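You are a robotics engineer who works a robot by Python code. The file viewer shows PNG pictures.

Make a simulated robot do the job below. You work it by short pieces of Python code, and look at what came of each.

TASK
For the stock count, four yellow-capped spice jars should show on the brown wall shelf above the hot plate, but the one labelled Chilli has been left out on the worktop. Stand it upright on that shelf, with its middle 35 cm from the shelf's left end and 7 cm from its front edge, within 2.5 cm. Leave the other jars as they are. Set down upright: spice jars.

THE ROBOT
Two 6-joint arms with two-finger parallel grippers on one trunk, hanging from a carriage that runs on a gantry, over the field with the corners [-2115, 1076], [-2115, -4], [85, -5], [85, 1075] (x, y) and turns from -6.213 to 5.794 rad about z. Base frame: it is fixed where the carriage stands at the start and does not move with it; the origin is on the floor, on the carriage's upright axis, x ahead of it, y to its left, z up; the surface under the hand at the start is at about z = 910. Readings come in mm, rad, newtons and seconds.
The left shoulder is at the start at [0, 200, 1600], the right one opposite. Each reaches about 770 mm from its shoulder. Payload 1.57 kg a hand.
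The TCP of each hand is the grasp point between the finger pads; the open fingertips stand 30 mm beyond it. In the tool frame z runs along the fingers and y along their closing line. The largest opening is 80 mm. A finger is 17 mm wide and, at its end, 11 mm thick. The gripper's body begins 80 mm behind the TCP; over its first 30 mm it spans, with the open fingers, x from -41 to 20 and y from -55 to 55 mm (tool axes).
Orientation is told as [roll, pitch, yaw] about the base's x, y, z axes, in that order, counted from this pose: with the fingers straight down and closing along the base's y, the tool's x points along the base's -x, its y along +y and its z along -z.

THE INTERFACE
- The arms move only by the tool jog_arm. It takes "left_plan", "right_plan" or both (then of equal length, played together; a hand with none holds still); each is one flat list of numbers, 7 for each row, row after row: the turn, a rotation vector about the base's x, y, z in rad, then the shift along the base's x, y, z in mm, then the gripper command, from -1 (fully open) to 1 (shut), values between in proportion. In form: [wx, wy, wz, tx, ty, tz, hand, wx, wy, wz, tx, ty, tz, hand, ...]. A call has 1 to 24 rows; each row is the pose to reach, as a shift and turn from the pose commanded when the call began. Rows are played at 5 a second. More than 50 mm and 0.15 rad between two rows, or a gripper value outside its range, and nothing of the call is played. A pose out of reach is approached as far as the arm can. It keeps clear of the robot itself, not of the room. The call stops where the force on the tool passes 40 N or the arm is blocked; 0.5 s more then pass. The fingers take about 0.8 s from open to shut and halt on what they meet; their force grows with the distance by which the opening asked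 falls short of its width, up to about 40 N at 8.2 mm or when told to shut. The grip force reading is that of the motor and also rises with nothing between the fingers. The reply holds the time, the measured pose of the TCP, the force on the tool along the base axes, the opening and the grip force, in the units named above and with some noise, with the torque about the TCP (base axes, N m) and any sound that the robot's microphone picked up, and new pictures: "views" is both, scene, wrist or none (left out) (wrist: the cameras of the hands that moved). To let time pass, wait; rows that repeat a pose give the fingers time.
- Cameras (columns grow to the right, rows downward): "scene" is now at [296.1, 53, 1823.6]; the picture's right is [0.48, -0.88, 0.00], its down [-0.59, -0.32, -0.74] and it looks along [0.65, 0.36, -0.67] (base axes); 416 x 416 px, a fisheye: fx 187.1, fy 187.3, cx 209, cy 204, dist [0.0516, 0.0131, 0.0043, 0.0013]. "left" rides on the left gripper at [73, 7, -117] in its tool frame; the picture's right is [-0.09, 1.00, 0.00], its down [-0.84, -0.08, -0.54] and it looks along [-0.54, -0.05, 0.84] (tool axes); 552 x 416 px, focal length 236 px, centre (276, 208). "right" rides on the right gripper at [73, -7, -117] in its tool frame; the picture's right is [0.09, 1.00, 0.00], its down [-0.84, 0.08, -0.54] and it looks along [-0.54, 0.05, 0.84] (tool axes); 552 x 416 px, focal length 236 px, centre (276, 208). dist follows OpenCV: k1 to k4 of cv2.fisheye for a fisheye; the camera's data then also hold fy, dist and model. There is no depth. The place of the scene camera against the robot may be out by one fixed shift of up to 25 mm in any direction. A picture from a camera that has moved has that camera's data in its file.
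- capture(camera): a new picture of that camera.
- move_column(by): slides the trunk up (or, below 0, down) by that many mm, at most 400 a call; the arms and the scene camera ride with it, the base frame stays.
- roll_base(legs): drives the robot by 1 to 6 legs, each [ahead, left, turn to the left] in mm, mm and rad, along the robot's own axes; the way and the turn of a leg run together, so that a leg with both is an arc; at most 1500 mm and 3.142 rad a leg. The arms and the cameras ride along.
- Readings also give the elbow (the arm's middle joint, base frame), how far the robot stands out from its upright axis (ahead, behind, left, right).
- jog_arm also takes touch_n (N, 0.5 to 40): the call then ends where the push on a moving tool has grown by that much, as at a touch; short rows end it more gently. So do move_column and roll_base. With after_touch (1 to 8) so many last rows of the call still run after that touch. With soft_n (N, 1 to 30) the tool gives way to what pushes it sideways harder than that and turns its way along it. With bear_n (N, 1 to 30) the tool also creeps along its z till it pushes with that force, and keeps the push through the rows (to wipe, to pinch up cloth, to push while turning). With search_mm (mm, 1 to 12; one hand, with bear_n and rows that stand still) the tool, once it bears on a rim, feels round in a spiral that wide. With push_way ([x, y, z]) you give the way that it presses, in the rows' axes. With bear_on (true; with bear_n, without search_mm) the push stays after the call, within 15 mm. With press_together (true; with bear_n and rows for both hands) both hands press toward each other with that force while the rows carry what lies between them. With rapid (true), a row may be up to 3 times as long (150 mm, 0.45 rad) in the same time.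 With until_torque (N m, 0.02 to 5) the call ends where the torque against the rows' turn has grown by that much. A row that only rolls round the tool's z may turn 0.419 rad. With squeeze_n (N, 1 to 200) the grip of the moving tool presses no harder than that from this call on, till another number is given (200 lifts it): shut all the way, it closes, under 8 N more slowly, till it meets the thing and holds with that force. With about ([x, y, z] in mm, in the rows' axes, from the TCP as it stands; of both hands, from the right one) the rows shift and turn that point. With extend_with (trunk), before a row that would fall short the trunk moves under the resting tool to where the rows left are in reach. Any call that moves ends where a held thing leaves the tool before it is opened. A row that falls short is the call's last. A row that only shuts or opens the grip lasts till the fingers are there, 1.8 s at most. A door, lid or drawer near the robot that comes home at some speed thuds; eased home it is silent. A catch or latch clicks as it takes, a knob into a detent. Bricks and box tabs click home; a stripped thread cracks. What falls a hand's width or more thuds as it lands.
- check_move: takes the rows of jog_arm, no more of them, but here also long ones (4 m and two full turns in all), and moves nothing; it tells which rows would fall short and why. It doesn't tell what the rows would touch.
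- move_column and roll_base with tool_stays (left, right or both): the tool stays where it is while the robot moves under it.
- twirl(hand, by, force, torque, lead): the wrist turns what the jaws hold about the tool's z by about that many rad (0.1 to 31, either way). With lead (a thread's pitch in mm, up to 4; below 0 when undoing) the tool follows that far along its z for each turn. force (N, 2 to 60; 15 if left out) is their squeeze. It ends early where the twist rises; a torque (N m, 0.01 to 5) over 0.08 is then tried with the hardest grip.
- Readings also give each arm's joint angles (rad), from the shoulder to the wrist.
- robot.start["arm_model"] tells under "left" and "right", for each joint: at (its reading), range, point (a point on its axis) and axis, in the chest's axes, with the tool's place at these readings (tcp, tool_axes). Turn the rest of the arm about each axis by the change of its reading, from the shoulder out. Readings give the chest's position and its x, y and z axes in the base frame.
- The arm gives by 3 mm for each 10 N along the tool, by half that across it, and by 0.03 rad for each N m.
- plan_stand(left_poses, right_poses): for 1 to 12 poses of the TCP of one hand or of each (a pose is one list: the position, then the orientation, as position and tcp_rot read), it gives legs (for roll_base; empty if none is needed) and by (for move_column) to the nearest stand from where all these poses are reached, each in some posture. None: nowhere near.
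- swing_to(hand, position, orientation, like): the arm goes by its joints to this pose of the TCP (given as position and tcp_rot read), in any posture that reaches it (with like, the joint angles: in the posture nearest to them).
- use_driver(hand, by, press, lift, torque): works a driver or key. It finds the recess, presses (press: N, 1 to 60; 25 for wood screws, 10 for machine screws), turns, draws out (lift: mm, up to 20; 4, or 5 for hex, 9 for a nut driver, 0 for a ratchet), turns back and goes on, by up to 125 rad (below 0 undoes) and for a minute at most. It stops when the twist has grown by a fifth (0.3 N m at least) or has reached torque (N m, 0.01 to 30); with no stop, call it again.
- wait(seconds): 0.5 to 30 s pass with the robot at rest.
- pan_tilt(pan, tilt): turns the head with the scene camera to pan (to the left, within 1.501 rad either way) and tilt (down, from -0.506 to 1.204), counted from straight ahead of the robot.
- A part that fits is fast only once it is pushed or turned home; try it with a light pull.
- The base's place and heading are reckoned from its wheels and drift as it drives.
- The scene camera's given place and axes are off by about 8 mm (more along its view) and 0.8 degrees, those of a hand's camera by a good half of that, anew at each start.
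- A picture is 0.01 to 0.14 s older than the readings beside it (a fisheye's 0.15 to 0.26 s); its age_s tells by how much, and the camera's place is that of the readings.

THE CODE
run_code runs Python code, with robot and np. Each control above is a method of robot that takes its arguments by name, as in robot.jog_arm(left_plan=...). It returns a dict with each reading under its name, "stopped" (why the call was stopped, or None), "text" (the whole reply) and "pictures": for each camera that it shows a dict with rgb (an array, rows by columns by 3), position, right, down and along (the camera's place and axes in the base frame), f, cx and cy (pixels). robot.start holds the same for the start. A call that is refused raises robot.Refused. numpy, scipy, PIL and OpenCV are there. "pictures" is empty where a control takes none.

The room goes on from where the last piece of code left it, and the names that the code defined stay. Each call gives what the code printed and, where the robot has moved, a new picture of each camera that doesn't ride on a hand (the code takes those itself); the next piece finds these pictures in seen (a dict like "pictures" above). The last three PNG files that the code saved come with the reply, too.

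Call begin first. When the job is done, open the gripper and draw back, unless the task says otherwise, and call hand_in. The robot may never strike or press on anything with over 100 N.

Request:
begin()

```text
The code runs in /workdir/runs/start0.
clock: 0.0
left_position: [321.1, 200.3, 1000.3]
left_tcp_rot: [-0.002, -0.498, 0.0]
left_contact_force: [-0.2, 0.1, -0.6]
left_ft_torque: [-0.01, -0.03, -0.02]
left_grip_width: 80.4
left_grip_force: 0.1
left_joint angles: [0.0, -0.122, 0.0, 1.412, 0.0, -0.791, 0.0]
left_elbow: [-1.1, 201.1, 1293.7]
right_position: [336.2, 2.8, 999.9]
right_tcp_rot: [0.0, 0.001, 0.0]
right_contact_force: [-0.6, -0.3, -0.3]
right_ft_torque: [0.0, 0.0, -0.01]
right_grip_width: 79.9
right_grip_force: 0.0
right_joint angles: [-0.543, 0.691, 0.0, 0.269, 0.0, -0.96, 0.543]
right_elbow: [187.5, -87.2, 1386.8]
trunk travel left (down, up): [-599.0, 37.0]
robot x, y, heading: [-0.1, -1.4, 0.001]
stands out: [386.0, 94.0, 263.0, 286.0]
chest position: [-0.3, -0.6, 1598.5]
chest axes: [[1.0, 0.0, 0.0], [0.0, 1.0, 0.0], [0.0, 0.0, 1.0]]
head pan, tilt: [0.504, 0.737]
at 0 s; pictures: scene
```

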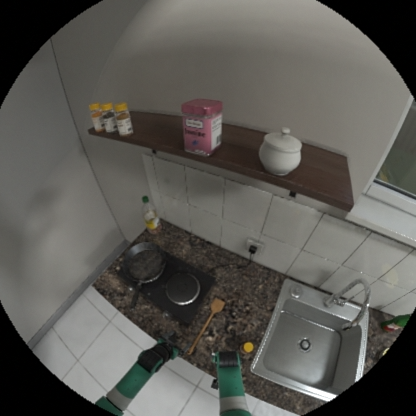

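```python
import json
from PIL import Image
print(robot.start.keys())
print(robot.start["arm_model"])
print(robot.start["text"])
def save(p,name,scale=2):
    im=Image.fromarray(p['rgb'].astype(np.uint8))
    im=im.resize((im.width*scale,im.height*scale),Image.LANCZOS)
    im.save(name)
P={}
for c in ['scene','left','right']:
    r=robot.capture(camera=c)
    p=r['pictures'][c]
    P[c+'0']=p
    print(c,{k:v for k,v in p.items() if k!='rgb'})
    save(p,c+'.png',3 if c=='scene' else 2)
```

```text
dict_keys(['stopped', 'text', 'clock', 'left_position', 'left_tcp_rot', 'left_contact_force', 'left_ft_torque', 'left_grip_width', 'left_grip_force', 'left_joint angles', 'left_elbow', 'right_position', 'right_tcp_rot', 'right_contact_force', 'right_ft_torque', 'right_grip_width', 'right_grip_force', 'right_joint angles', 'right_elbow', 'trunk travel left (down, up)', 'robot x, y, heading', 'stands out', 'chest position', 'chest axes', 'head pan, tilt', 'pictures', 'arm_model'])
{'left': {'at': [0.0, -0.12165, 0.0, 1.41145, 0.0, -0.78976, 0.0], 'range': [[-1.8675, 1.8675], [-1.15192, 2.16421], [0.0, 0.0], [0.03491, 2.56563], [-2.86234, 2.86234], [-0.95993, 2.00713], [-3.00197, 3.00197]], 'point': [[0.0, 199.6, 95.2], [0.0, 199.6, 0.0], [-11.0, 199.6, -90.2], [-3.6, 199.6, -304.7], [59.4, 199.6, -357.7], [213.0, 199.6, -402.0], [246.6, 199.6, -463.4]], 'axis': [[0.0, 0.0, 1.0], [0.0, -1.0, 0.0], [0.0, 0.0, 0.0], [0.0, -1.0, 0.0], [-0.9608, 0.0, 0.2773], [0.0, -1.0, 0.0], [-0.4795, 0.0, 0.8776]], 'slides': [False, False, False, False, False, False, False], 'tcp': [320.9, 199.6, -599.5], 'tool_axes': [[-0.8776, 0.0, -0.4795], [0.0, 1.0, 0.0], [0.4795, 0.0, -0.8776]]}, 'right': {'at': [-0.5428, 0.69132, 0.0, 0.26896, 0.0, -0.95993, 0.5428], 'range': [[-1.8675, 1.8675], [-1.15192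, 2.16421], [0.0, 0.0], [0.03491, 2.56563], [-2.86234, 2.86234], [-0.95993, 2.00713], [-3.00197, 3.00197]], 'point': [[0.0, -199.6, 95.2], [0.0, -199.6, 0.0], [49.6, -169.6, -70.0], [187.4, -86.5, -212.0], [223.8, -64.6, -282.5], [335.9, 3.1, -374.2], [335.9, 3.1, -444.2]], 'axis': [[0.0, 0.0, -1.0], [0.5166, -0.8562, 0.0], [0.0, 0.0, 0.0], [0.5166, -0.8562, 0.0], [0.7015, 0.4232, -0.5734], [0.5166, -0.8562, 0.0], [0.0002, 0.0001, -1.0]], 'slides': [False, False, False, False, False, False, False], 'tcp': [336.0, 3.1, -599.2], 'tool_axes': [[-1.0, 0.0, -0.0002], [0.0, 1.0, 0.0001], [0.0002, 0.0001, -1.0]]}}
clock: 0.0
left_position: [321.1, 200.3, 1000.3]
left_tcp_rot: [-0.002, -0.498, 0.0]
left_contact_force: [-0.2, 0.1, -0.6]
left_ft_torque: [-0.01, -0.03, -0.02]
left_grip_width: 80.4
left_grip_force: 0.1
left_joint angles: [0.0, -0.122, 0.0, 1.412, 0.0, -0.791, 0.0]
left_elbow: [-1.1, 201.1, 1293.7]
right_position: [336.2, 2.8, 999.9]
right_tcp_rot: [0.0, 0.001, 0.0]
right_contact_force: [-0.6, -0.3, -0.3]
right_ft_torque: [0.0, 0.0, -0.01]
right_grip_width: 79.9
right_grip_force: 0.0
right_joint angles: [-0.543, 0.691, 0.0, 0.269, 0.0, -0.96, 0.543]
right_elbow: [187.5, -87.2, 1386.8]
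trunk travel left (down, up): [-599.0, 37.0]
robot x, y, heading: [-0.1, -1.4, 0.001]
stands out: [386.0, 94.0, 263.0, 286.0]
chest position: [-0.3, -0.6, 1598.5]
chest axes: [[1.0, 0.0, 0.0], [0.0, 1.0, 0.0], [0.0, 0.0, 1.0]]
head pan, tilt: [0.504, 0.737]
scene {'position': array([ 296.1,   53. , 1823.6]), 'right': array([ 0.4825, -0.8759,  0.    ]), 'down': array([-0.5887, -0.3243, -0.7404]), 'along': array([ 0.6485,  0.3573, -0.6721]), 'f': 187.1, 'cx': 209.0, 'cy': 204.0, 'fy': 187.3, 'dist': array([0.0516, 0.0131, 0.0043, 0.0013]), 'model': 'fisheye', 'age_s': 0.204}
left {'position': array([ 200. ,  207.1, 1068.3]), 'right': array([0.0796, 0.9958, 0.0446]), 'down': array([ 0.474 , -0.0771,  0.8771]), 'along': array([ 0.8769, -0.0487, -0.4781]), 'f': 235.6, 'cx': 276.0, 'cy': 208.0, 'age_s': 0.049}
right {'position': array([ 262.7,   -2. , 1117.2]), 'right': array([-0.0938,  0.9955,  0.0012]), 'down': array([0.8365, 0.0782, 0.5423]), 'along': array([ 0.5399,  0.0518, -0.8402]), 'f': 235.6, 'cx': 276.0, 'cy': 208.0, 'age_s': 0.031}
at 0 s; pictures: scene.png, left.png, right.png
```

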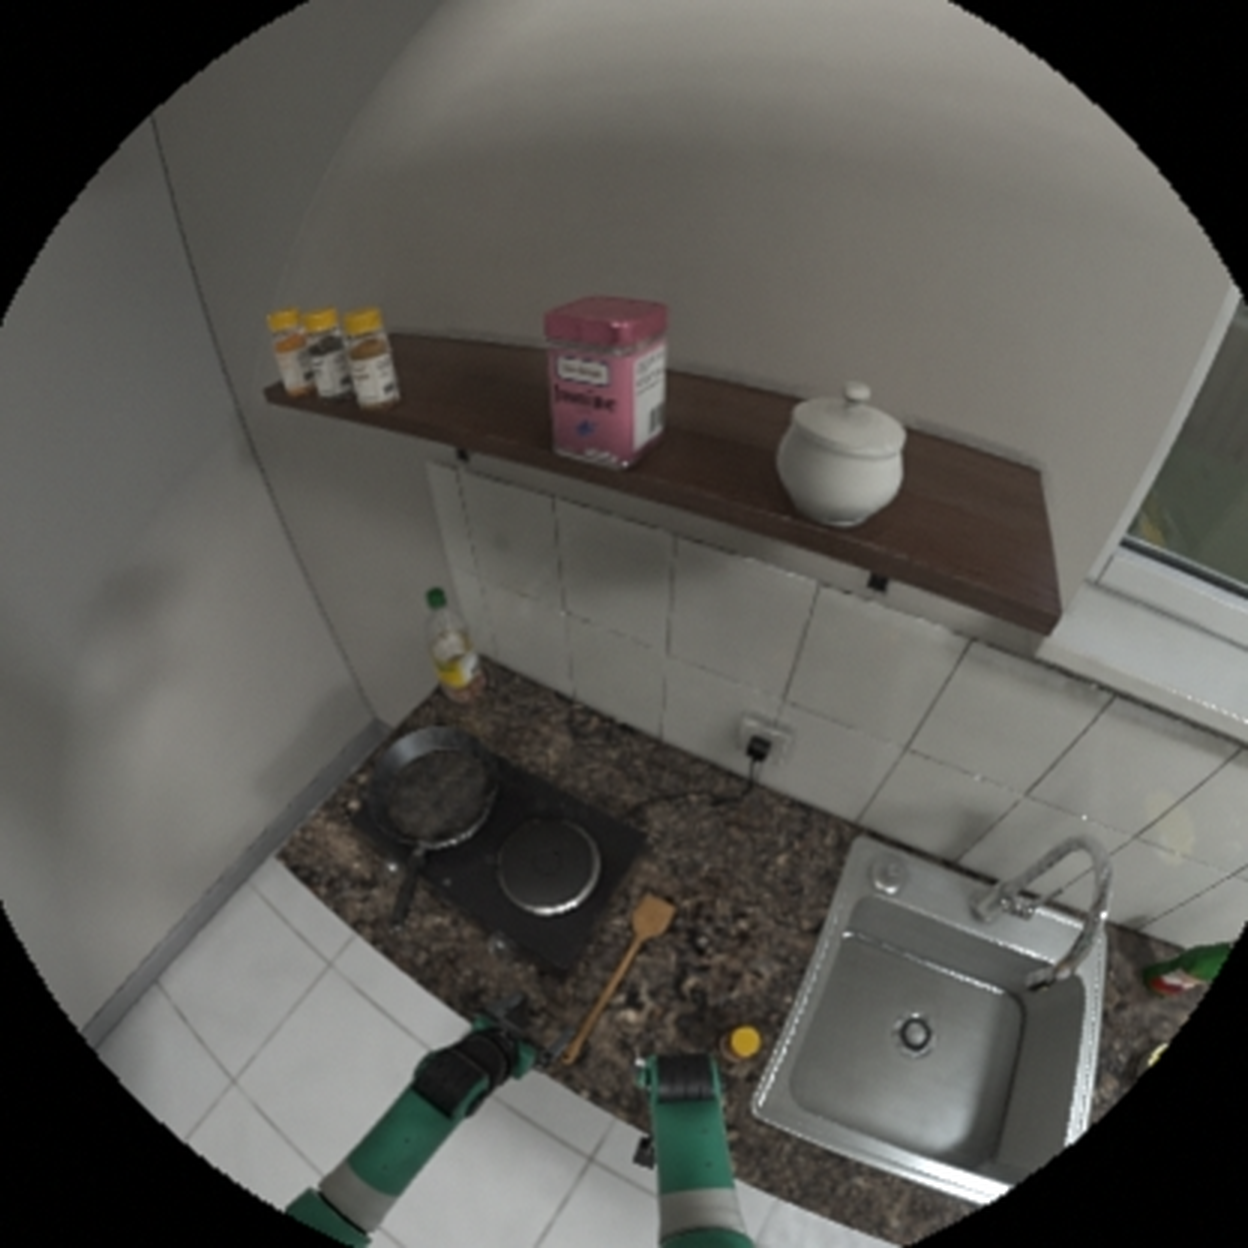

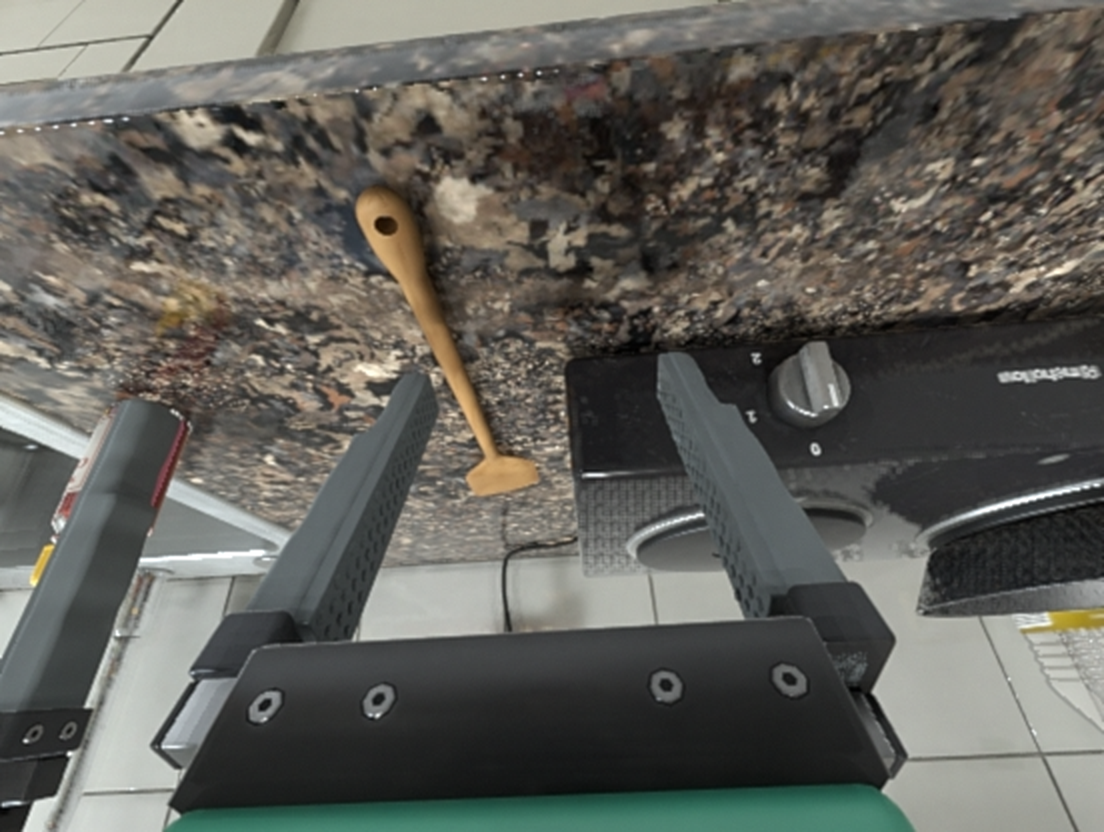

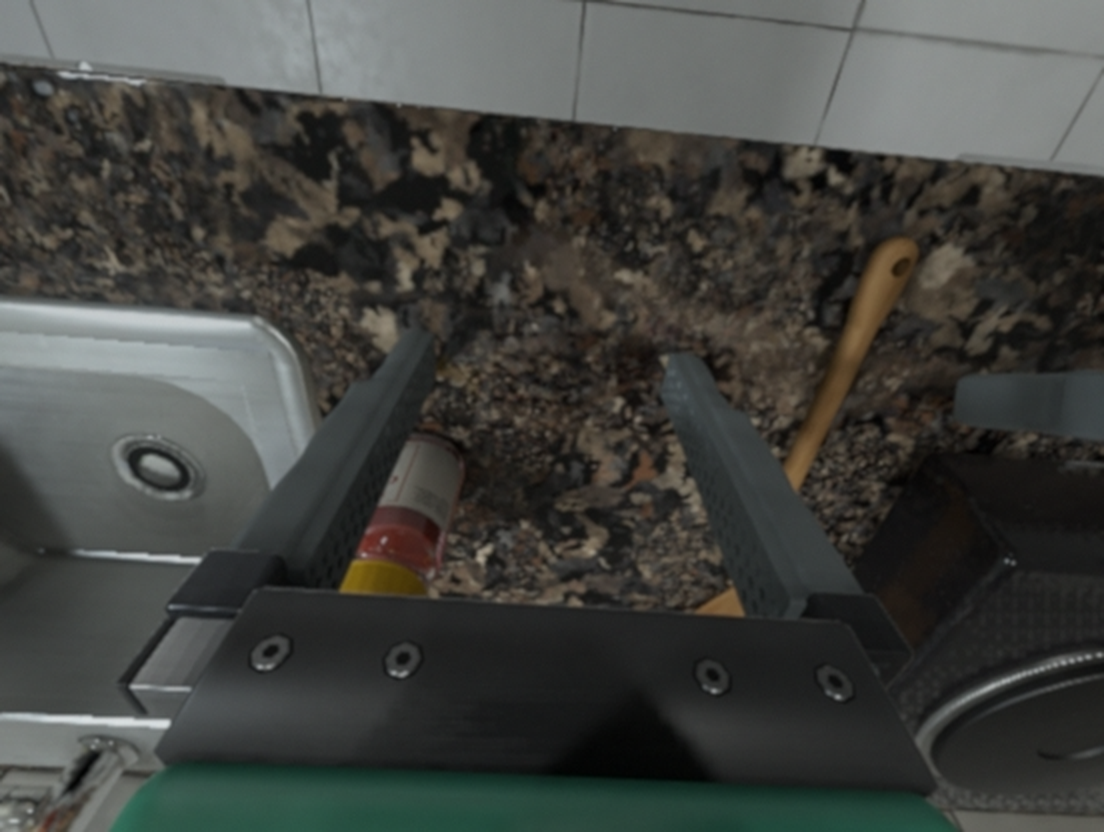

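```python
import cv2
from scipy.spatial.transform import Rotation as Rot
def ray(p,u,v):
    if p.get('model')=='fisheye':
        K=np.array([[p['f'],0,p['cx']],[0,p['fy'],p['cy']],[0,0,1.]])
        x=(u-p['cx'])/p['f']; y=(v-p['cy'])/p['fy']
        td=np.hypot(x,y); th=td; k=p['dist']
        for _ in range(30):
            f=th*(1+k[0]*th**2+k[1]*th**4+k[2]*th**6+k[3]*th**8)-td
            df=1+3*k[0]*th**2+5*k[1]*th**4+7*k[2]*th**6+9*k[3]*th**8
            th-=f/df
        d=np.array([np.sin(th)*x/max(td,1e-9),np.sin(th)*y/max(td,1e-9),np.cos(th)])
    else:
        d=np.array([(u-p['cx'])/p['f'],(v-p['cy'])/p['f'],1.]); d/=np.linalg.norm(d)
    w=d[0]*p['right']+d[1]*p['down']+d[2]*p['along']
    return np.array(p['position'],float),w/np.linalg.norm(w)
def proj(p,X):
    X=np.atleast_2d(np.array(X,float))-p['position']
    a,b,c=X@p['right'],X@p['down'],X@p['along']
    if p.get('model')=='fisheye':
        r=np.hypot(a,b); th=np.arctan2(r,c); k=p['dist']
        td=th*(1+k[0]*th**2+k[1]*th**4+k[2]*th**6+k[3]*th**8)
        return np.stack([p['cx']+p['f']*td*a/np.maximum(r,1e-9),p['cy']+p['fy']*td*b/np.maximum(r,1e-9)],1)
    return np.stack([p['cx']+p['f']*a/c,p['cy']+p['f']*b/c],1)
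def onz(p,u,v,z):
    o,d=ray(p,u,v); return o+d*(z-o[2])/d[2]
def onx(p,u,v,x):
    o,d=ray(p,u,v); return o+d*(x-o[0])/d[0]
def tri(obs):
    A=np.zeros((3,3));b=np.zeros(3)
    for p,u,v in obs:
        o,d=ray(p,u,v);M=np.eye(3)-np.outer(d,d);A+=M;b+=M@o
    X=np.linalg.solve(A,b)
    return X,[np.round(proj(p,X)[0]-[u,v],1) for p,u,v in obs]
np.set_printoptions(precision=1,suppress=True)
s=P['scene0']
for n,(u,v) in dict(wall1=(857,825),wall2=(483,660),cap=(744,1042),front=(275,857)).items():
    print(n,onz(s,u/3,v/3,910 if n!='cap' else 1010))
print(onz(P['right0'],430/2,445/2,910))
r=robot.pan_tilt(pan=0.9,tilt=0.5)
P['s1']=r['pictures']['scene']; save(P['s1'],'s1.png',3)
print({k:v for k,v in P['s1'].items() if k!='rgb'})
r=robot.pan_tilt(pan=0.0,tilt=0.8)
P['s2']=r['pictures']['scene']; save(P['s2'],'s2.png',3)
print({k:v for k,v in P['s2'].items() if k!='rgb'})
```

```text
wall1 [ 874.9 -106.2  910. ]
wall2 [879.9 745.6 910. ]
cap [ 430.4  -45.7 1010. ]
front [279.4 782.4 910. ]
[420.7 -53.6 910. ]
{'position': array([ 275.9,   95.7, 1851.2]), 'right': array([ 0.8, -0.6,  0. ]), 'down': array([-0.3, -0.4, -0.9]), 'along': array([ 0.5,  0.7, -0.5]), 'f': 187.1, 'cx': 209.0, 'cy': 204.0, 'fy': 187.3, 'dist': array([0.1, 0. , 0. , 0. ]), 'model': 'fisheye', 'age_s': 0.199}
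{'position': array([ 305.5,    0.2, 1817.1]), 'right': array([ 0., -1.,  0.]), 'down': array([-0.7, -0. , -0.7]), 'along': array([ 0.7,  0. , -0.7]), 'f': 187.1, 'cx': 209.0, 'cy': 204.0, 'fy': 187.3, 'dist': array([0.1, 0. , 0. , 0. ]), 'model': 'fisheye', 'age_s': 0.202}
at 3 s; pictures: scene, s1.png, s2.png
```

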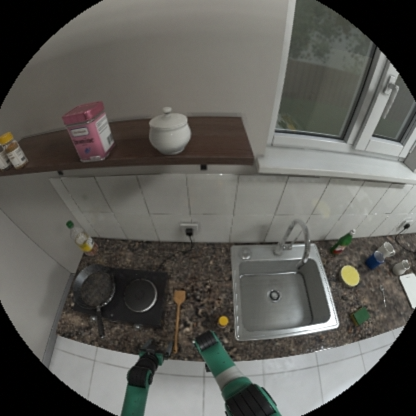

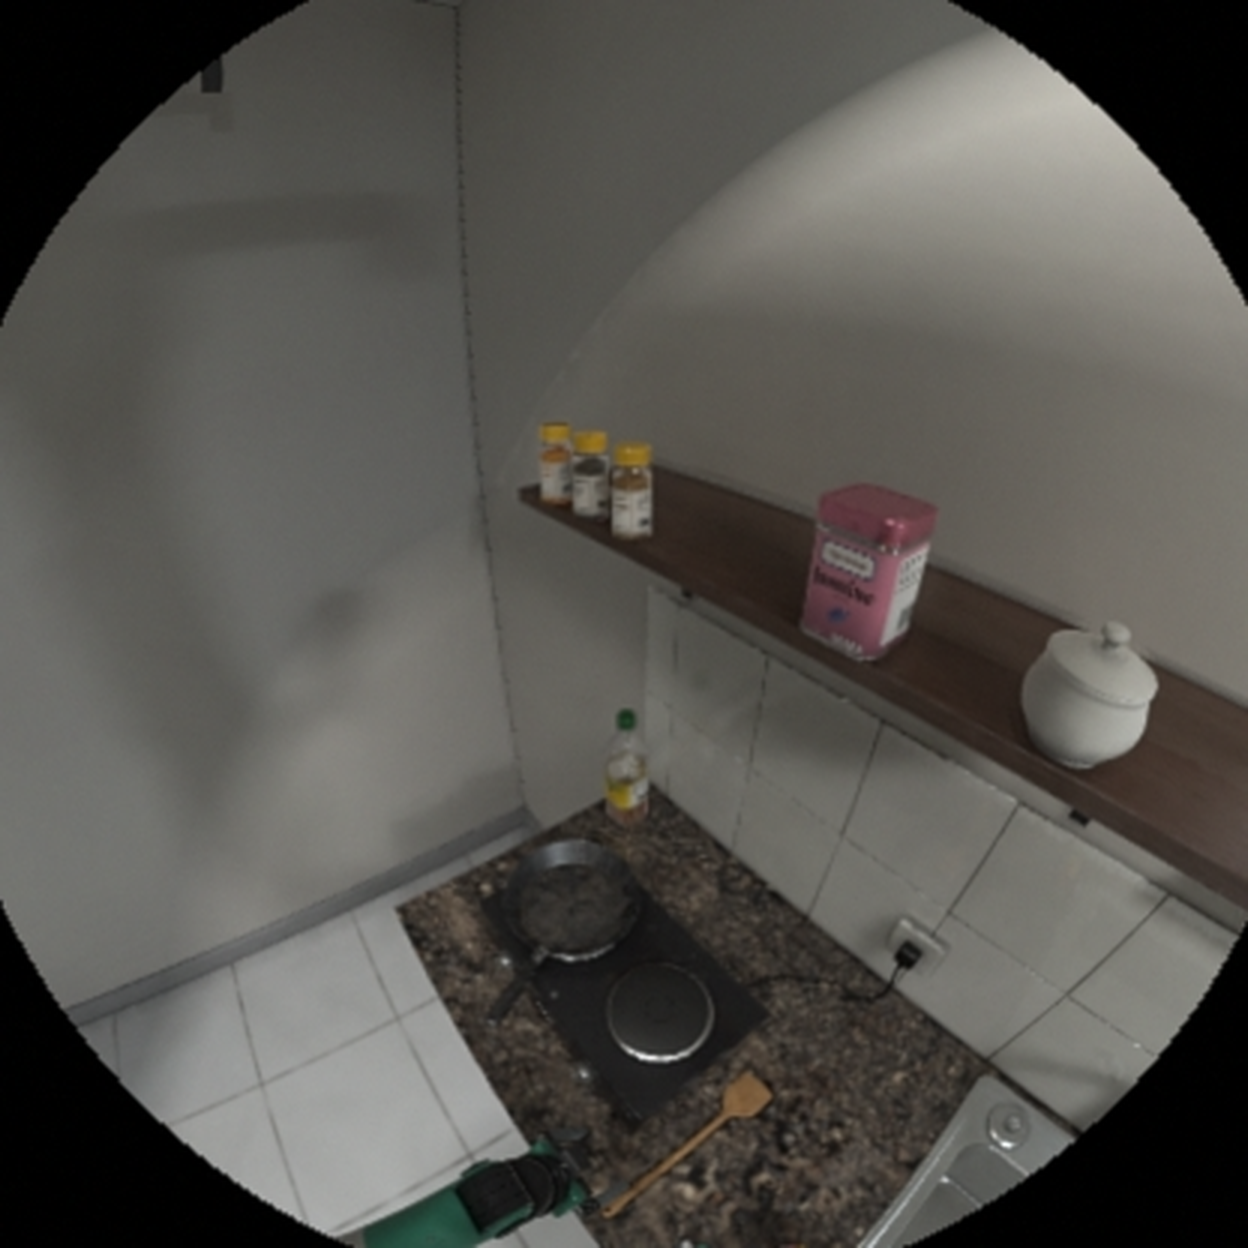

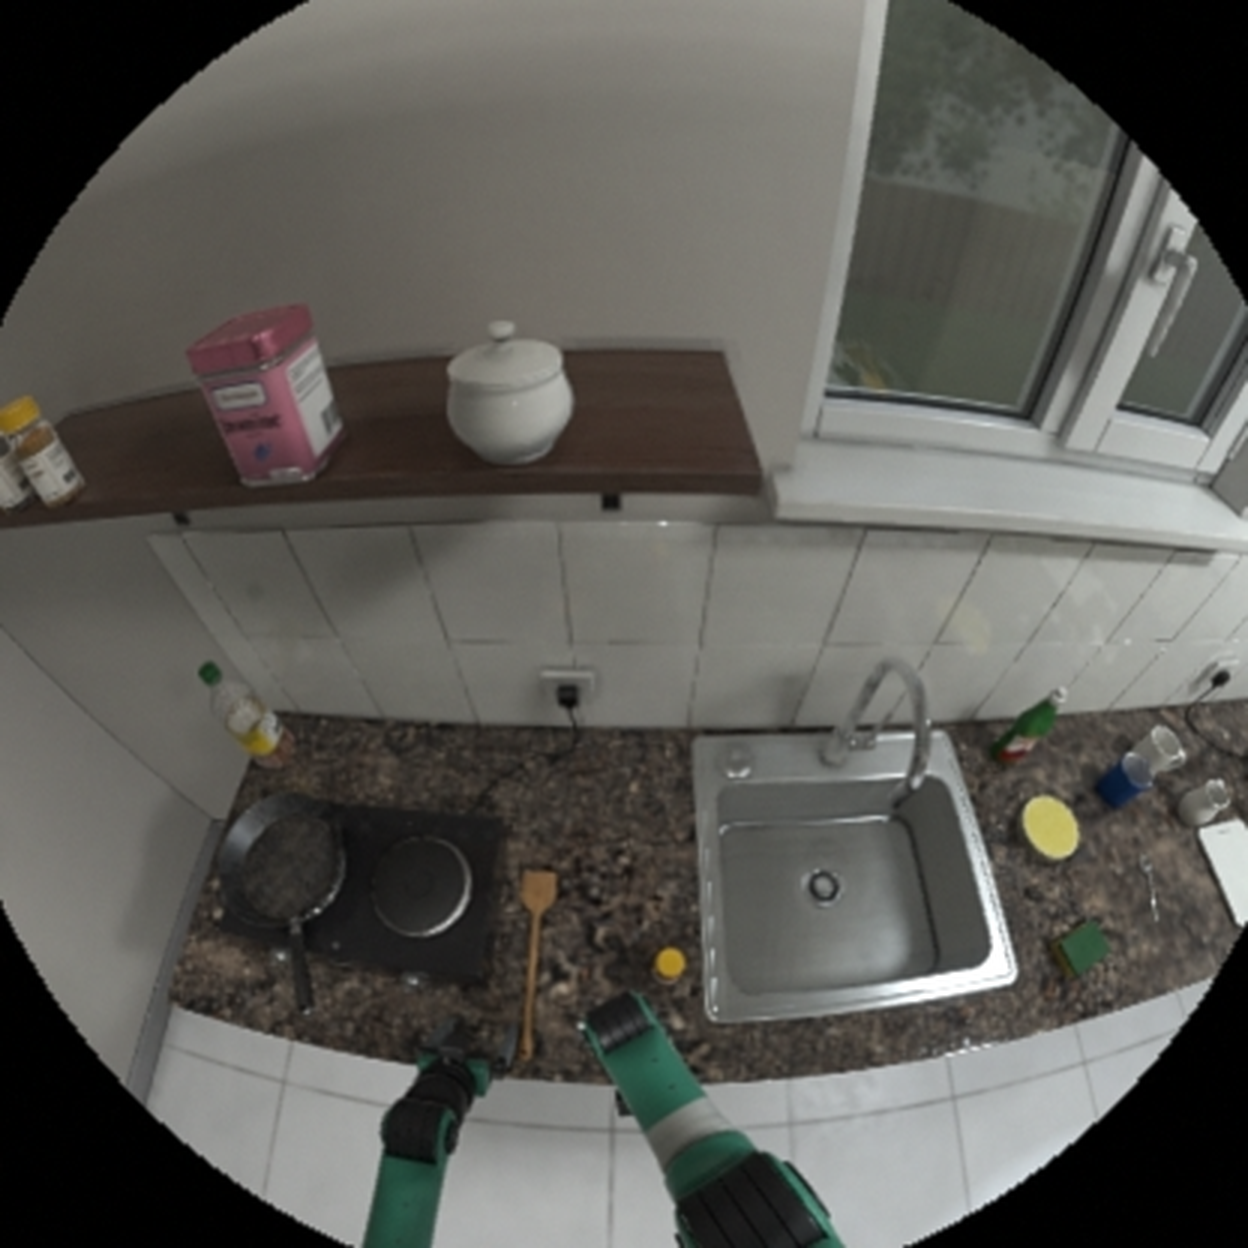

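```python
np.set_printoptions(precision=3,suppress=True)
s0,s1,s2=P['scene0'],P['s1'],P['s2']
def q(u,v): return ((u+.5)/3-.5,(v+.5)/3-.5)
print('back right',onx(s2,*q(724,351),877),onx(s0,*q(1040,472),877))
z=onx(s2,*q(724,351),877)[2]
print('front right',onz(s2,*q(762,476),z),onz(s0,*q(1060,615),z))
print('front left',onz(s1,*q(519,491),z),onz(s0,*q(266,394),z))
print('back left',onz(s1,*q(655,465),z))
print('tin',onz(s2,*q(243,484),z),onz(s2,*q(315,478),z),onz(s1,*q(803,632),z),onz(s1,*q(868,660),z))
print('jar3',onz(s1,*q(632,538),z))
print('tri FR',tri([(s2,*q(762,476)),(s0,*q(1060,615))]))
```

```text
back right [ 877.     -98.463 1619.339] [ 877.     -94.282 1615.221]
front right [ 627.657  -89.873 1619.339] [ 626.039  -83.556 1619.339]
front left [ 646.684  823.907 1619.339] [ 638.163  784.15  1619.339]
back left [ 906.18   815.498 1619.339]
tin [ 638.82   301.45  1619.339] [ 638.26   233.249 1619.339] [ 632.879  311.479 1619.339] [ 638.833  251.049 1619.339]
jar3 [ 653.931  565.044 1619.339]
tri FR (array([ 670.842, -102.005, 1592.216]), [array([-0. ,  0.2]), array([ 0.1, -0.2])])
at 3 s; pictures: none, as the robot has not moved
```

```python
R0=np.diag([-1.,1,-1])
def Rm(rpy): return Rot.from_euler('xyz',rpy).as_matrix()@R0
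print('corner floor',onz(s1,*q(528,822),0), onz(s1,*q(80,1025),60))
for pit in [-0.9,-1.1,-1.25,-1.4]:
    a=robot.plan_stand(right_poses=[[425,-50,975,0,pit,0],[330,-50,1020,0,pit,0]])
    b=robot.plan_stand(right_poses=[[715,450,1665,0,pit,0],[715,450,1700,0,pit,0],[560,450,1700,0,pit,0]])
    print(pit,a['text'],'|',b['text'])
```

```text
corner floor [ 910.438 1573.444    0.   ] [-988.022 1524.95    60.   ]
-0.9 legs: []
by: -200.0 | legs: None
by: None
-1.1 legs: []
by: -200.0 | legs: [[85.0, 75.1, 0.0], [0.0, 0.0, 1.571]]
by: 0.0
-1.25 legs: []
by: -200.0 | legs: [[85.1, 375.1, 0.0], [0.0, 0.0, 0.524]]
by: 0.0
-1.4 legs: []
by: -300.0 | legs: [[85.2, 450.1, 0.0], [0.0, 0.0, 0.262]]
by: 0.0
at 3 s; pictures: scene
```

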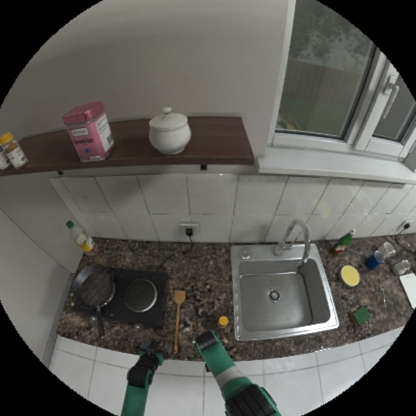

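```python
from scipy.optimize import least_squares
AM=robot.start['arm_model']
def fk(side,qq,allp=False):
    m=AM[side]; T=np.eye(4); pts=[]
    for i in range(7):
        ax=np.array(m['axis'][i]); pt=np.array(m['point'][i])
        pts.append(T[:3,:3]@pt+T[:3,3])
        if np.linalg.norm(ax)<.5: continue
        Ri=Rot.from_rotvec(ax/np.linalg.norm(ax)*(qq[i]-m['at'][i])).as_matrix()
        Ti=np.eye(4);Ti[:3,:3]=Ri;Ti[:3,3]=pt-Ri@pt
        T=T@Ti
    p=T[:3,:3]@np.array(m['tcp'])+T[:3,3]; R=T[:3,:3]@np.array(m['tool_axes']).T
    return (p,R,np.array(pts)) if allp else (p,R)
idx=[0,1,3,4,5,6]
def ik(side,p,R,q0=None):
    m=AM[side]; rg=np.array(m['range'])[idx]
    if q0 is None: q0=[0,.3,0,1.3,0,-.2,0]
    x0=np.clip(np.array(q0)[idx],rg[:,0]+1e-3,rg[:,1]-1e-3)
    def f(x):
        qq=np.zeros(7);qq[idx]=x
        a,B=fk(side,qq)
        return np.r_[a-p,200*Rot.from_matrix(B@R.T).as_rotvec()]
    s=least_squares(f,x0,bounds=(rg[:,0],rg[:,1]))
    qq=np.zeros(7);qq[idx]=s.x
    return qq,np.linalg.norm(s.fun)
print(fk('left',AM['left']['at']))
for pit in [-1.1,-1.2,-1.3,-1.4,-1.5]:
    print('pitch',pit)
    for x in [630,680,715,560,480]:
        out=[]
        for dz in [30,65]:
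            qq,e=ik('right',np.array([x,-200,dz]),Rm([0,pit,0]))
            out.append((np.round(qq[[1,3,5]],2),round(e,1)))
        print(' ',x,out)
```

```text
(array([ 320.9,  199.6, -599.5]), array([[-0.878,  0.   ,  0.479],
       [ 0.   ,  1.   ,  0.   ],
       [-0.479,  0.   , -0.878]]))
pitch -1.1
  630 [(array([ 1.02,  1.42, -0.96]), np.float64(92.1)), (array([ 1.13,  1.34, -0.96]), np.float64(99.8))]
  680 [(array([ 1.86,  0.03, -0.9 ]), np.float64(32.4)), (array([ 1.91,  0.03, -0.93]), np.float64(23.9))]
  715 [(array([ 1.66,  0.38, -0.96]), np.float64(8.1)), (array([ 1.75,  0.31, -0.96]), np.float64(0.9))]
  560 [(array([ 0.72,  1.88, -0.96]), np.float64(120.3)), (array([ 0.8 ,  1.84, -0.96]), np.float64(130.5))]
  480 [(array([ 0.44,  2.26, -0.96]), np.float64(142.3)), (array([ 0.53,  2.23, -0.96]), np.float64(154.7))]
pitch -1.2
  630 [(array([ 0.98,  1.5 , -0.96]), np.float64(75.3)), (array([ 1.07,  1.44, -0.96]), np.float64(83.4))]
  680 [(array([ 1.26,  1.04, -0.96]), np.float64(46.1)), (array([ 1.9 ,  0.03, -0.85]), np.float64(36.9))]
  715 [(array([ 1.48,  0.68, -0.96]), np.float64(13.3)), (array([ 1.63,  0.52, -0.96]), np.float64(10.0))]
  560 [(array([ 0.71,  1.91, -0.96]), np.float64(102.4)), (array([ 0.79,  1.87, -0.96]), np.float64(112.6))]
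  480 [(array([ 0.45,  2.28, -0.96]), np.float64(124.3)), (array([ 0.53,  2.25, -0.96]), np.float64(136.6))]
pitch -1.3
  630 [(array([ 0.95,  1.56, -0.96]), np.float64(58.2)), (array([ 1.03,  1.51, -0.96]), np.float64(66.5))]
  680 [(array([ 1.16,  1.22, -0.96]), np.float64(32.0)), (array([ 1.27,  1.12, -0.96]), np.float64(37.8))]
  715 [(array([ 1.32,  0.95, -0.96]), np.float64(6.3)), (array([ 1.44,  0.83, -0.96]), np.float64(8.7))]
  560 [(array([ 0.7 ,  1.94, -0.96]), np.float64(84.5)), (array([ 0.78,  1.91, -0.96]), np.float64(94.7))]
  480 [(array([ 0.45,  2.29, -0.96]), np.float64(106.2)), (array([ 0.53,  2.27, -0.96]), np.float64(118.5))]
pitch -1.4
  630 [(array([ 0.92,  1.62, -0.96]), np.float64(40.9)), (array([ 1.  ,  1.57, -0.96]), np.float64(49.4))]
  680 [(array([ 1.11,  1.32, -0.96]), np.float64(16.4)), (array([ 1.2 ,  1.25, -0.96]), np.float64(23.0))]
  715 [(array([ 1.24,  1.07, -0.91]), np.float64(0.0)), (array([ 1.34,  1.01, -0.95]), np.float64(0.0))]
  560 [(array([ 0.69,  1.97, -0.96]), np.float64(66.5)), (array([ 0.77,  1.94, -0.96]), np.float64(76.8))]
  480 [(array([ 0.45,  2.31, -0.96]), np.float64(88.1)), (array([ 0.53,  2.28, -0.96]), np.float64(100.4))]
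pitch -1.5
  630 [(array([ 0.9 ,  1.66, -0.96]), np.float64(23.5)), (array([ 0.98,  1.62, -0.96]), np.float64(32.1))]
  680 [(array([ 1.07,  1.39, -0.96]), np.float64(0.2)), (array([ 1.15,  1.34, -0.96]), np.float64(7.3))]
  715 [(array([ 1.18,  1.12, -0.8 ]), np.float64(0.0)), (array([ 1.26,  1.08, -0.84]), np.float64(0.0))]
  560 [(array([ 0.69,  1.99, -0.96]), np.float64(48.5)), (array([ 0.76,  1.96, -0.96]), np.float64(58.8))]
  480 [(array([ 0.45,  2.32, -0.96]), np.float64(70.0)), (array([ 0.53,  2.3 , -0.96]), np.float64(82.4))]
at 3 s; pictures: none, as the robot has not moved
```

```python
def Rup(pit,yaw): return Rm([0,pit,yaw])@np.diag([-1.,-1,1])
def margin(side,qq):
    rg=np.array(AM[side]['range'])[idx]; x=qq[idx]
    return min((x-rg[:,0]).min(),(rg[:,1]-x).min())
def iks(side,p,R):
    out=[]
    for q4,q5,q6 in [(0,-.5,2.8),(0,-.5,-2.8),(1.5,1,1.5),(1.5,1,-1.5),(-1.5,1,1.5),(-1.5,1,-1.5),(2.6,1,0),(-2.6,1,0),(0,1,2.8),(0,1,-2.8),(0,0.5,0)]:
        qq,e=ik(side,np.array(p,float),R,[0,.4,0,1.4,q4,q5,q6])
        if e<.5 and not any(np.abs(qq-o).max()<.05 for o in out): out.append(qq)
    return out
np.set_printoptions(precision=2,suppress=True)
print('worktop')
for bx in [0,-100]:
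  for cz in [1400,1250]:
    for yaw in [-0.2,0,0.3]:
        for pit in [-1.25]:
            print(bx,cz,yaw,[(o[idx],round(margin('right',o),2)) for o in iks('right',[425-bx,-50,970-cz],Rup(pit,yaw))])
print('shelf')
for dy in [-50,50]:
  for x in [630,480]:
    for pit in [-1.25]:
        print(dy,x,[(o[idx],round(margin('right',o),2)) for o in iks('right',[x,dy,60],Rup(pit,0))])
```

```text
worktop
0 1400 -0.2 [(array([-0.73,  0.09,  1.37,  1.89,  0.92,  1.47]), np.float64(0.98)), (array([-0.73,  0.09,  1.37, -1.25, -0.93, -1.67]), np.float64(0.03))]
0 1400 0 [(array([-0.62, -0.02,  1.49, -1.16, -0.64, -1.85]), np.float64(0.32)), (array([-0.62, -0.02,  1.49,  1.98,  0.64,  1.29]), np.float64(0.88))]
0 1400 0.3 [(array([-0.37, -0.09,  1.57, -0.29, -0.24, -2.83]), np.float64(0.17)), (array([-0.37, -0.09,  1.57,  2.85,  0.24,  0.31]), np.float64(0.02))]
0 1250 -0.2 [(array([-0.73,  0.12,  1.98,  2.2 ,  1.23,  0.83]), np.float64(0.59))]
0 1250 0 [(array([-0.62,  0.02,  2.09,  2.46,  1.05,  0.61]), np.float64(0.41))]
0 1250 0.3 []
-100 1400 -0.2 [(array([-0.55,  0.41,  0.89,  1.75,  0.71,  1.62]), np.float64(0.85)), (array([-0.55,  0.41,  0.89, -1.39, -0.71, -1.53]), np.float64(0.25))]
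-100 1400 0 [(array([-0.45,  0.3 ,  1.07,  1.89,  0.45,  1.36]), np.float64(0.97)), (array([-0.45,  0.3 ,  1.07, -1.25, -0.45, -1.78]), np.float64(0.51))]
-100 1400 0.3 [(array([-0.26,  0.25,  1.15,  0.23, -0.15,  2.9 ]), np.float64(0.1))]
-100 1250 -0.2 [(array([-0.55,  0.37,  1.61,  2.29,  1.03,  0.82]), np.float64(0.57))]
-100 1250 0 [(array([-0.45,  0.29,  1.73, -0.56, -0.88, -2.61]), np.float64(0.08)), (array([-0.45,  0.29,  1.73,  2.58,  0.88,  0.53]), np.float64(0.28))]
-100 1250 0.3 []
shelf
-50 630 [(array([-0.34,  1.27,  1.37,  2.81,  1.41,  0.17]), np.float64(0.05))]
-50 480 [(array([-0.51,  1.11,  2.09,  2.62,  1.94, -0.03]), np.float64(0.07))]
50 630 [(array([-0.54,  1.39,  1.02,  2.6 ,  1.26,  0.37]), np.float64(0.26))]
50 480 [(array([-0.75,  1.15,  1.81,  2.42,  1.76,  0.13]), np.float64(0.25))]
at 3 s; pictures: none, as the robot has not moved
```

```python
state=dict(robot.start)
grip={'left':-1.,'right':-1.}
def upd(r):
    for k,v in r.items():
        if k not in('pictures',): state[k]=v
    return r
def pose(side): return np.array(state[side+'_position'],float),Rm(state[side+'_tcp_rot'])
def rpy(R): return Rot.from_matrix(R@R0.T).as_euler('xyz')
def brief(r,side='right'):
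    print('stopped',r.get('stopped'),'| pos',r[side+'_position'],'rot',r[side+'_tcp_rot'],'F',r[side+'_contact_force'],'w',r[side+'_grip_width'],'gf',r[side+'_grip_force'],'q',r[side+'_joint angles'],'chest',r['chest position'],'base',r['robot x, y, heading'])
def rows(side,p=None,R=None,d=None,step=25,astep=0.08,g=None,hold=0,n=None):
    p0,Rc=pose(side)
    dp=np.array(d,float) if d is not None else (np.array(p,float)-p0 if p is not None else np.zeros(3))
    w=Rot.from_matrix(R@Rc.T).as_rotvec() if R is not None else np.zeros(3)
    if n is None: n=int(max(1,np.ceil(np.linalg.norm(dp)/step),np.ceil(np.linalg.norm(w)/astep)))
    gg=grip[side] if g is None else g
    out=[]
    for i in list(range(1,n+1))+[n]*hold:
        out+=list(w*i/n)+list(dp*i/n)+[gg]
    return [float(x) for x in out]
def go(side,p=None,R=None,d=None,step=25,astep=0.08,g=None,hold=0,n=None,**kw):
    pl=rows(side,p,R,d,step,astep,g,hold,n)
    if g is not None: grip[side]=g
    r=upd(robot.jog_arm(**{side+'_plan':pl},**kw)); brief(r,side); return r
def chk(side,**kw):
    print(robot.check_move(**{side+'_plan':rows(side,**kw)})['text'])
chk('left',p=[300,260,1230],R=Rm([0,-0.9,0.0]))
chk('right',p=[300,-50,1150],R=Rm([0,-0.7,0.0]))
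print(rpy(Rup(-1.25,0)))
print(iks('right',[330,-50,1220-1600],Rup(-1.25,0)))
```

```text
left hand would fall short: row 7, 8, 9, 10 (row 7: joint 5 at its end (1 is at the shoulder); short by 26.0 mm and 0.035 rad; another posture of the arm reaches the last pose; with extend_with the robot looks for a place from which the rows are in reach)
right hand would fall short: row 1, 2, 3, 4, 5, 6, 7, 8, 9 (row 1: joint 5 at its end (1 is at the shoulder); short by 19.0 mm and 0.07 rad; another posture of the arm reaches the last pose; with extend_with the robot looks for a place from which the rows are in reach)
[0.   1.25 3.14]
[array([-0.91, -0.27,  0.  ,  1.95,  2.04,  0.99,  1.21])]
at 3 s; pictures: scene
```

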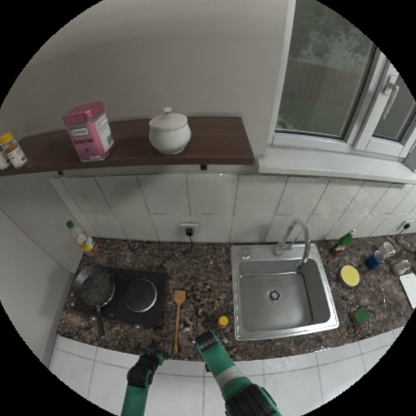

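```python
r=upd(robot.roll_base(legs=[[-200,0,0]])); brief(r)
chk('left',p=[160,260,1230],R=Rm([0,-1.25,0.0]))
chk('right',p=[170,-50,1150],R=Rm([0,-1.1,0.2]))
```

```text
stopped None | pos [140.3, 3.8, 999.8] rot [0.0, 0.001, 0.0] F [0.4, -0.5, -0.4] w 79.9 gf 0.0 q [-0.543, 0.691, 0.0, 0.269, 0.0, -0.96, 0.543] chest [-196.4, -0.7, 1599.7] base [-196.6, 1.0, -0.0]
every row is in reach
right hand would fall short: row 1, 2, 3, 4, 5, 6, 7, 8, 9, 10, 11, 12, 13, 14 (row 1: joint 5 at its end (1 is at the shoulder); short by 12.0 mm and 0.07 rad; another posture of the arm reaches the last pose; with extend_with the robot looks for a place from which the rows are in reach)
at 5 s; pictures: scene
```

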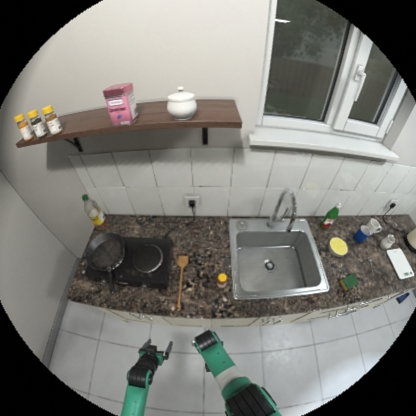

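```python
P['s3']=seen['scene']
r=go('left',p=[160,260,1230],R=Rm([0,-1.25,0.0]))
ch=np.array(state['chest position'])
tgt=np.array([190,-50,1200.])
sol=iks('right',tgt-ch,Rup(-1.25,0)); print(sol)
qt=[o for o in sol if o[5]>0][0]
q0=np.array(state['right_joint angles'])
for t in np.linspace(0,1,9):
    p,R,pts=fk('right',q0+(qt-q0)*t,True)
    print(p+ch,p+ch+R@[0,0,30],p+ch+R@[73,0,-117],pts[3]+ch)
```

```text
stopped None | pos [159.0, 261.9, 1229.2] rot [-0.007, -1.249, 0.008] F [-0.2, -0.7, 0.5] w 80.4 gf 0.1 q [0.408, -0.382, 0.0, 2.077, 0.73, -0.602, -0.768] chest [-196.6, 0.1, 1598.7] base [-195.8, -0.1, -0.0]
[array([-0.71, -0.14,  0.  ,  1.75, -1.06, -0.79, -1.98]), array([-0.71, -0.14,  0.  ,  1.75,  2.08,  0.79,  1.17])]
[138.92   3.   999.03] [138.91   3.   969.03] [  65.93    3.01 1116.04] [  -9.28  -86.4  1386.63]
[ 163.49   74.5  1006.83] [168.5   83.82 978.76] [  73.34   55.38 1109.42] [ -31.17  -94.77 1365.2 ]
[ 190.8   124.05 1041.92] [ 201.55  140.08 1018.95] [  85.37   97.24 1126.67] [ -54.36 -105.17 1346.27]
[ 215.82  144.   1093.03] [ 232.33  163.1  1076.83] [  99.06  119.97 1162.37] [ -78.51 -117.53 1330.02]
[ 234.18  133.18 1146.4 ] [ 255.84  151.58 1136.78] [ 111.33  118.91 1207.41] [-103.3  -131.76 1316.63]
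[ 242.61   97.12 1189.25] [ 268.33  111.76 1184.32] [ 119.5    94.54 1251.33] [-128.41 -147.75 1306.25]
[ 238.95   46.36 1212.99] [ 267.3    55.59 1209.71] [ 121.57   52.27 1285.13] [-153.51 -165.32 1298.98]
[ 221.75   -6.45 1215.2 ] [ 251.08   -2.59 1210.23] [ 116.09    0.89 1303.52] [-178.27 -184.3  1294.91]
[ 190.  -50. 1200.] [ 218.47  -50.   1190.54] [ 101.99  -50.   1306.17] [-202.39 -204.46 1294.08]
at 8 s; pictures: scene
```

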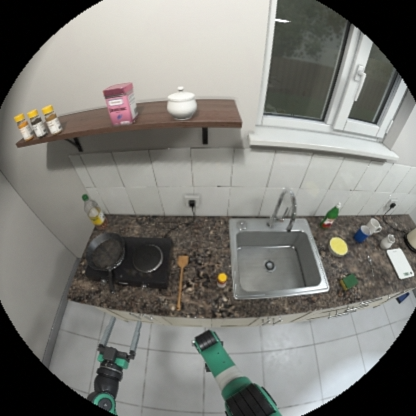

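```python
r=go('left',p=[150,350,1240],R=Rm([0,-1.25,0.25]))
r=upd(robot.swing_to(hand='right',position=list(tgt),orientation=[float(x) for x in rpy(Rup(-1.25,0))],like=[float(x) for x in qt])); brief(r)
P['r1']=robot.capture(camera='right')['pictures']['right']; save(P['r1'],'r1.png')
```

```text
stopped None | pos [151.1, 348.9, 1242.0] rot [0.006, -1.25, 0.245] F [0.2, -0.6, -0.4] w 80.4 gf 0.0 q [0.597, -0.332, 0.0, 2.087, 0.593, -0.611, -0.62] chest [-196.6, 0.1, 1598.7] base [-195.8, -0.1, -0.0]
stopped None | pos [188.4, -50.2, 1200.2] rot [0.006, 1.251, -3.139] F [0.0, -0.8, -0.7] w 79.9 gf 0.1 q [-0.717, -0.134, 0.0, 1.742, 2.068, 0.794, 1.178] chest [-196.7, 0.1, 1598.7] base [-195.8, -0.1, -0.0]
at 12 s; pictures: scene, r1.png
```

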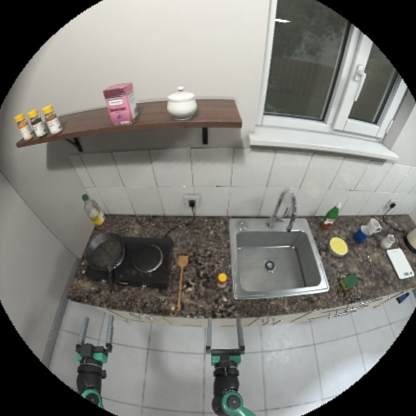

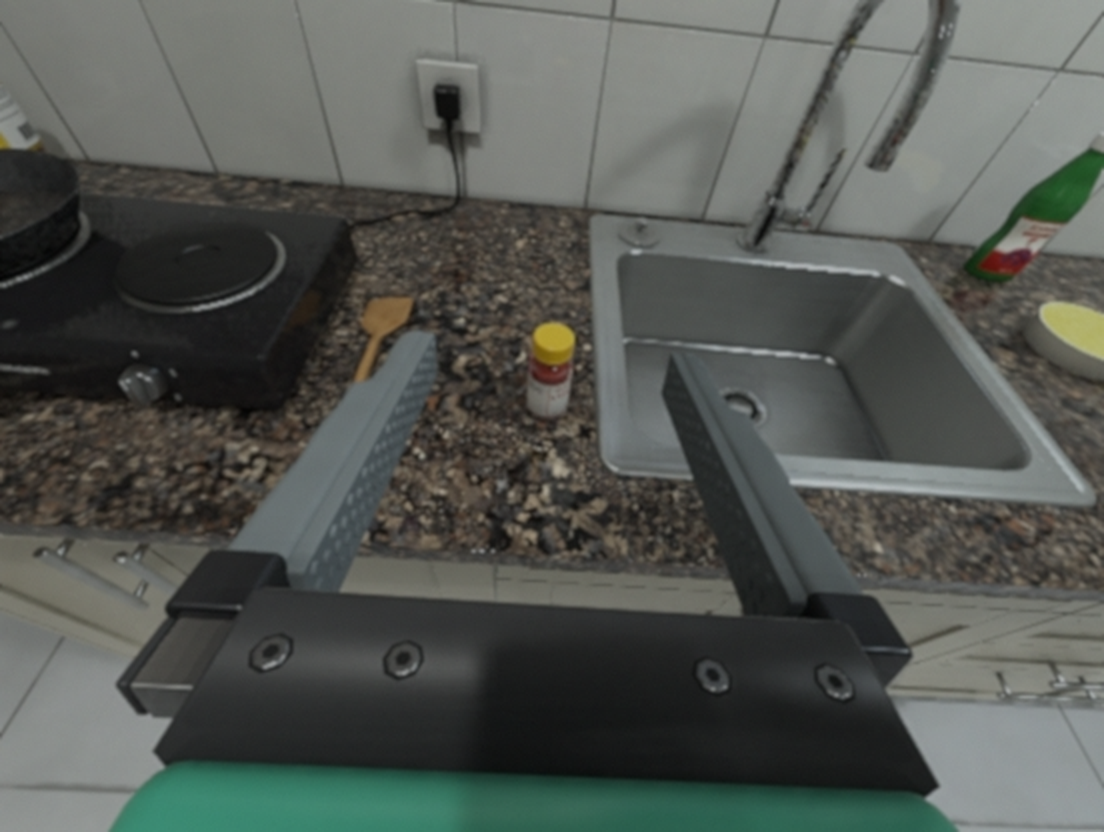

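```python
r=upd(robot.move_column(by=-200)); brief(r)
P['r2']=robot.capture(camera='right')['pictures']['right']; save(P['r2'],'r2.png')
r=upd(robot.roll_base(legs=[[80,0,0]])); brief(r)
r=go('right',p=[330,-50,1000],R=Rup(-1.25,0))
P['r3']=robot.capture(camera='right')['pictures']['right']; save(P['r3'],'r3.png')
```

```text
stopped None | pos [189.9, -50.0, 1000.2] rot [0.01, 1.252, -3.133] F [-0.4, -0.6, -0.1] w 79.9 gf 0.1 q [-0.716, -0.133, 0.0, 1.735, 2.063, 0.789, 1.183] chest [-196.4, 0.1, 1402.4] base [-195.8, -0.1, -0.0]
stopped None | pos [267.9, -49.9, 999.9] rot [0.01, 1.252, -3.133] F [-0.2, 0.9, -0.2] w 79.9 gf 0.1 q [-0.716, -0.134, 0.0, 1.737, 2.063, 0.789, 1.183] chest [-119.5, 0.5, 1401.3] base [-119.3, -0.9, -0.004]
stopped None | pos [333.0, -50.8, 1000.7] rot [0.01, 1.254, -3.133] F [-0.4, 0.7, -0.1] w 79.9 gf 0.0 q [-0.562, 0.035, 0.0, 1.553, 2.142, 0.649, 1.084] chest [-119.1, 0.5, 1401.3] base [-118.9, -0.9, -0.004]
at 18 s; pictures: scene, r2.png, r3.png
```

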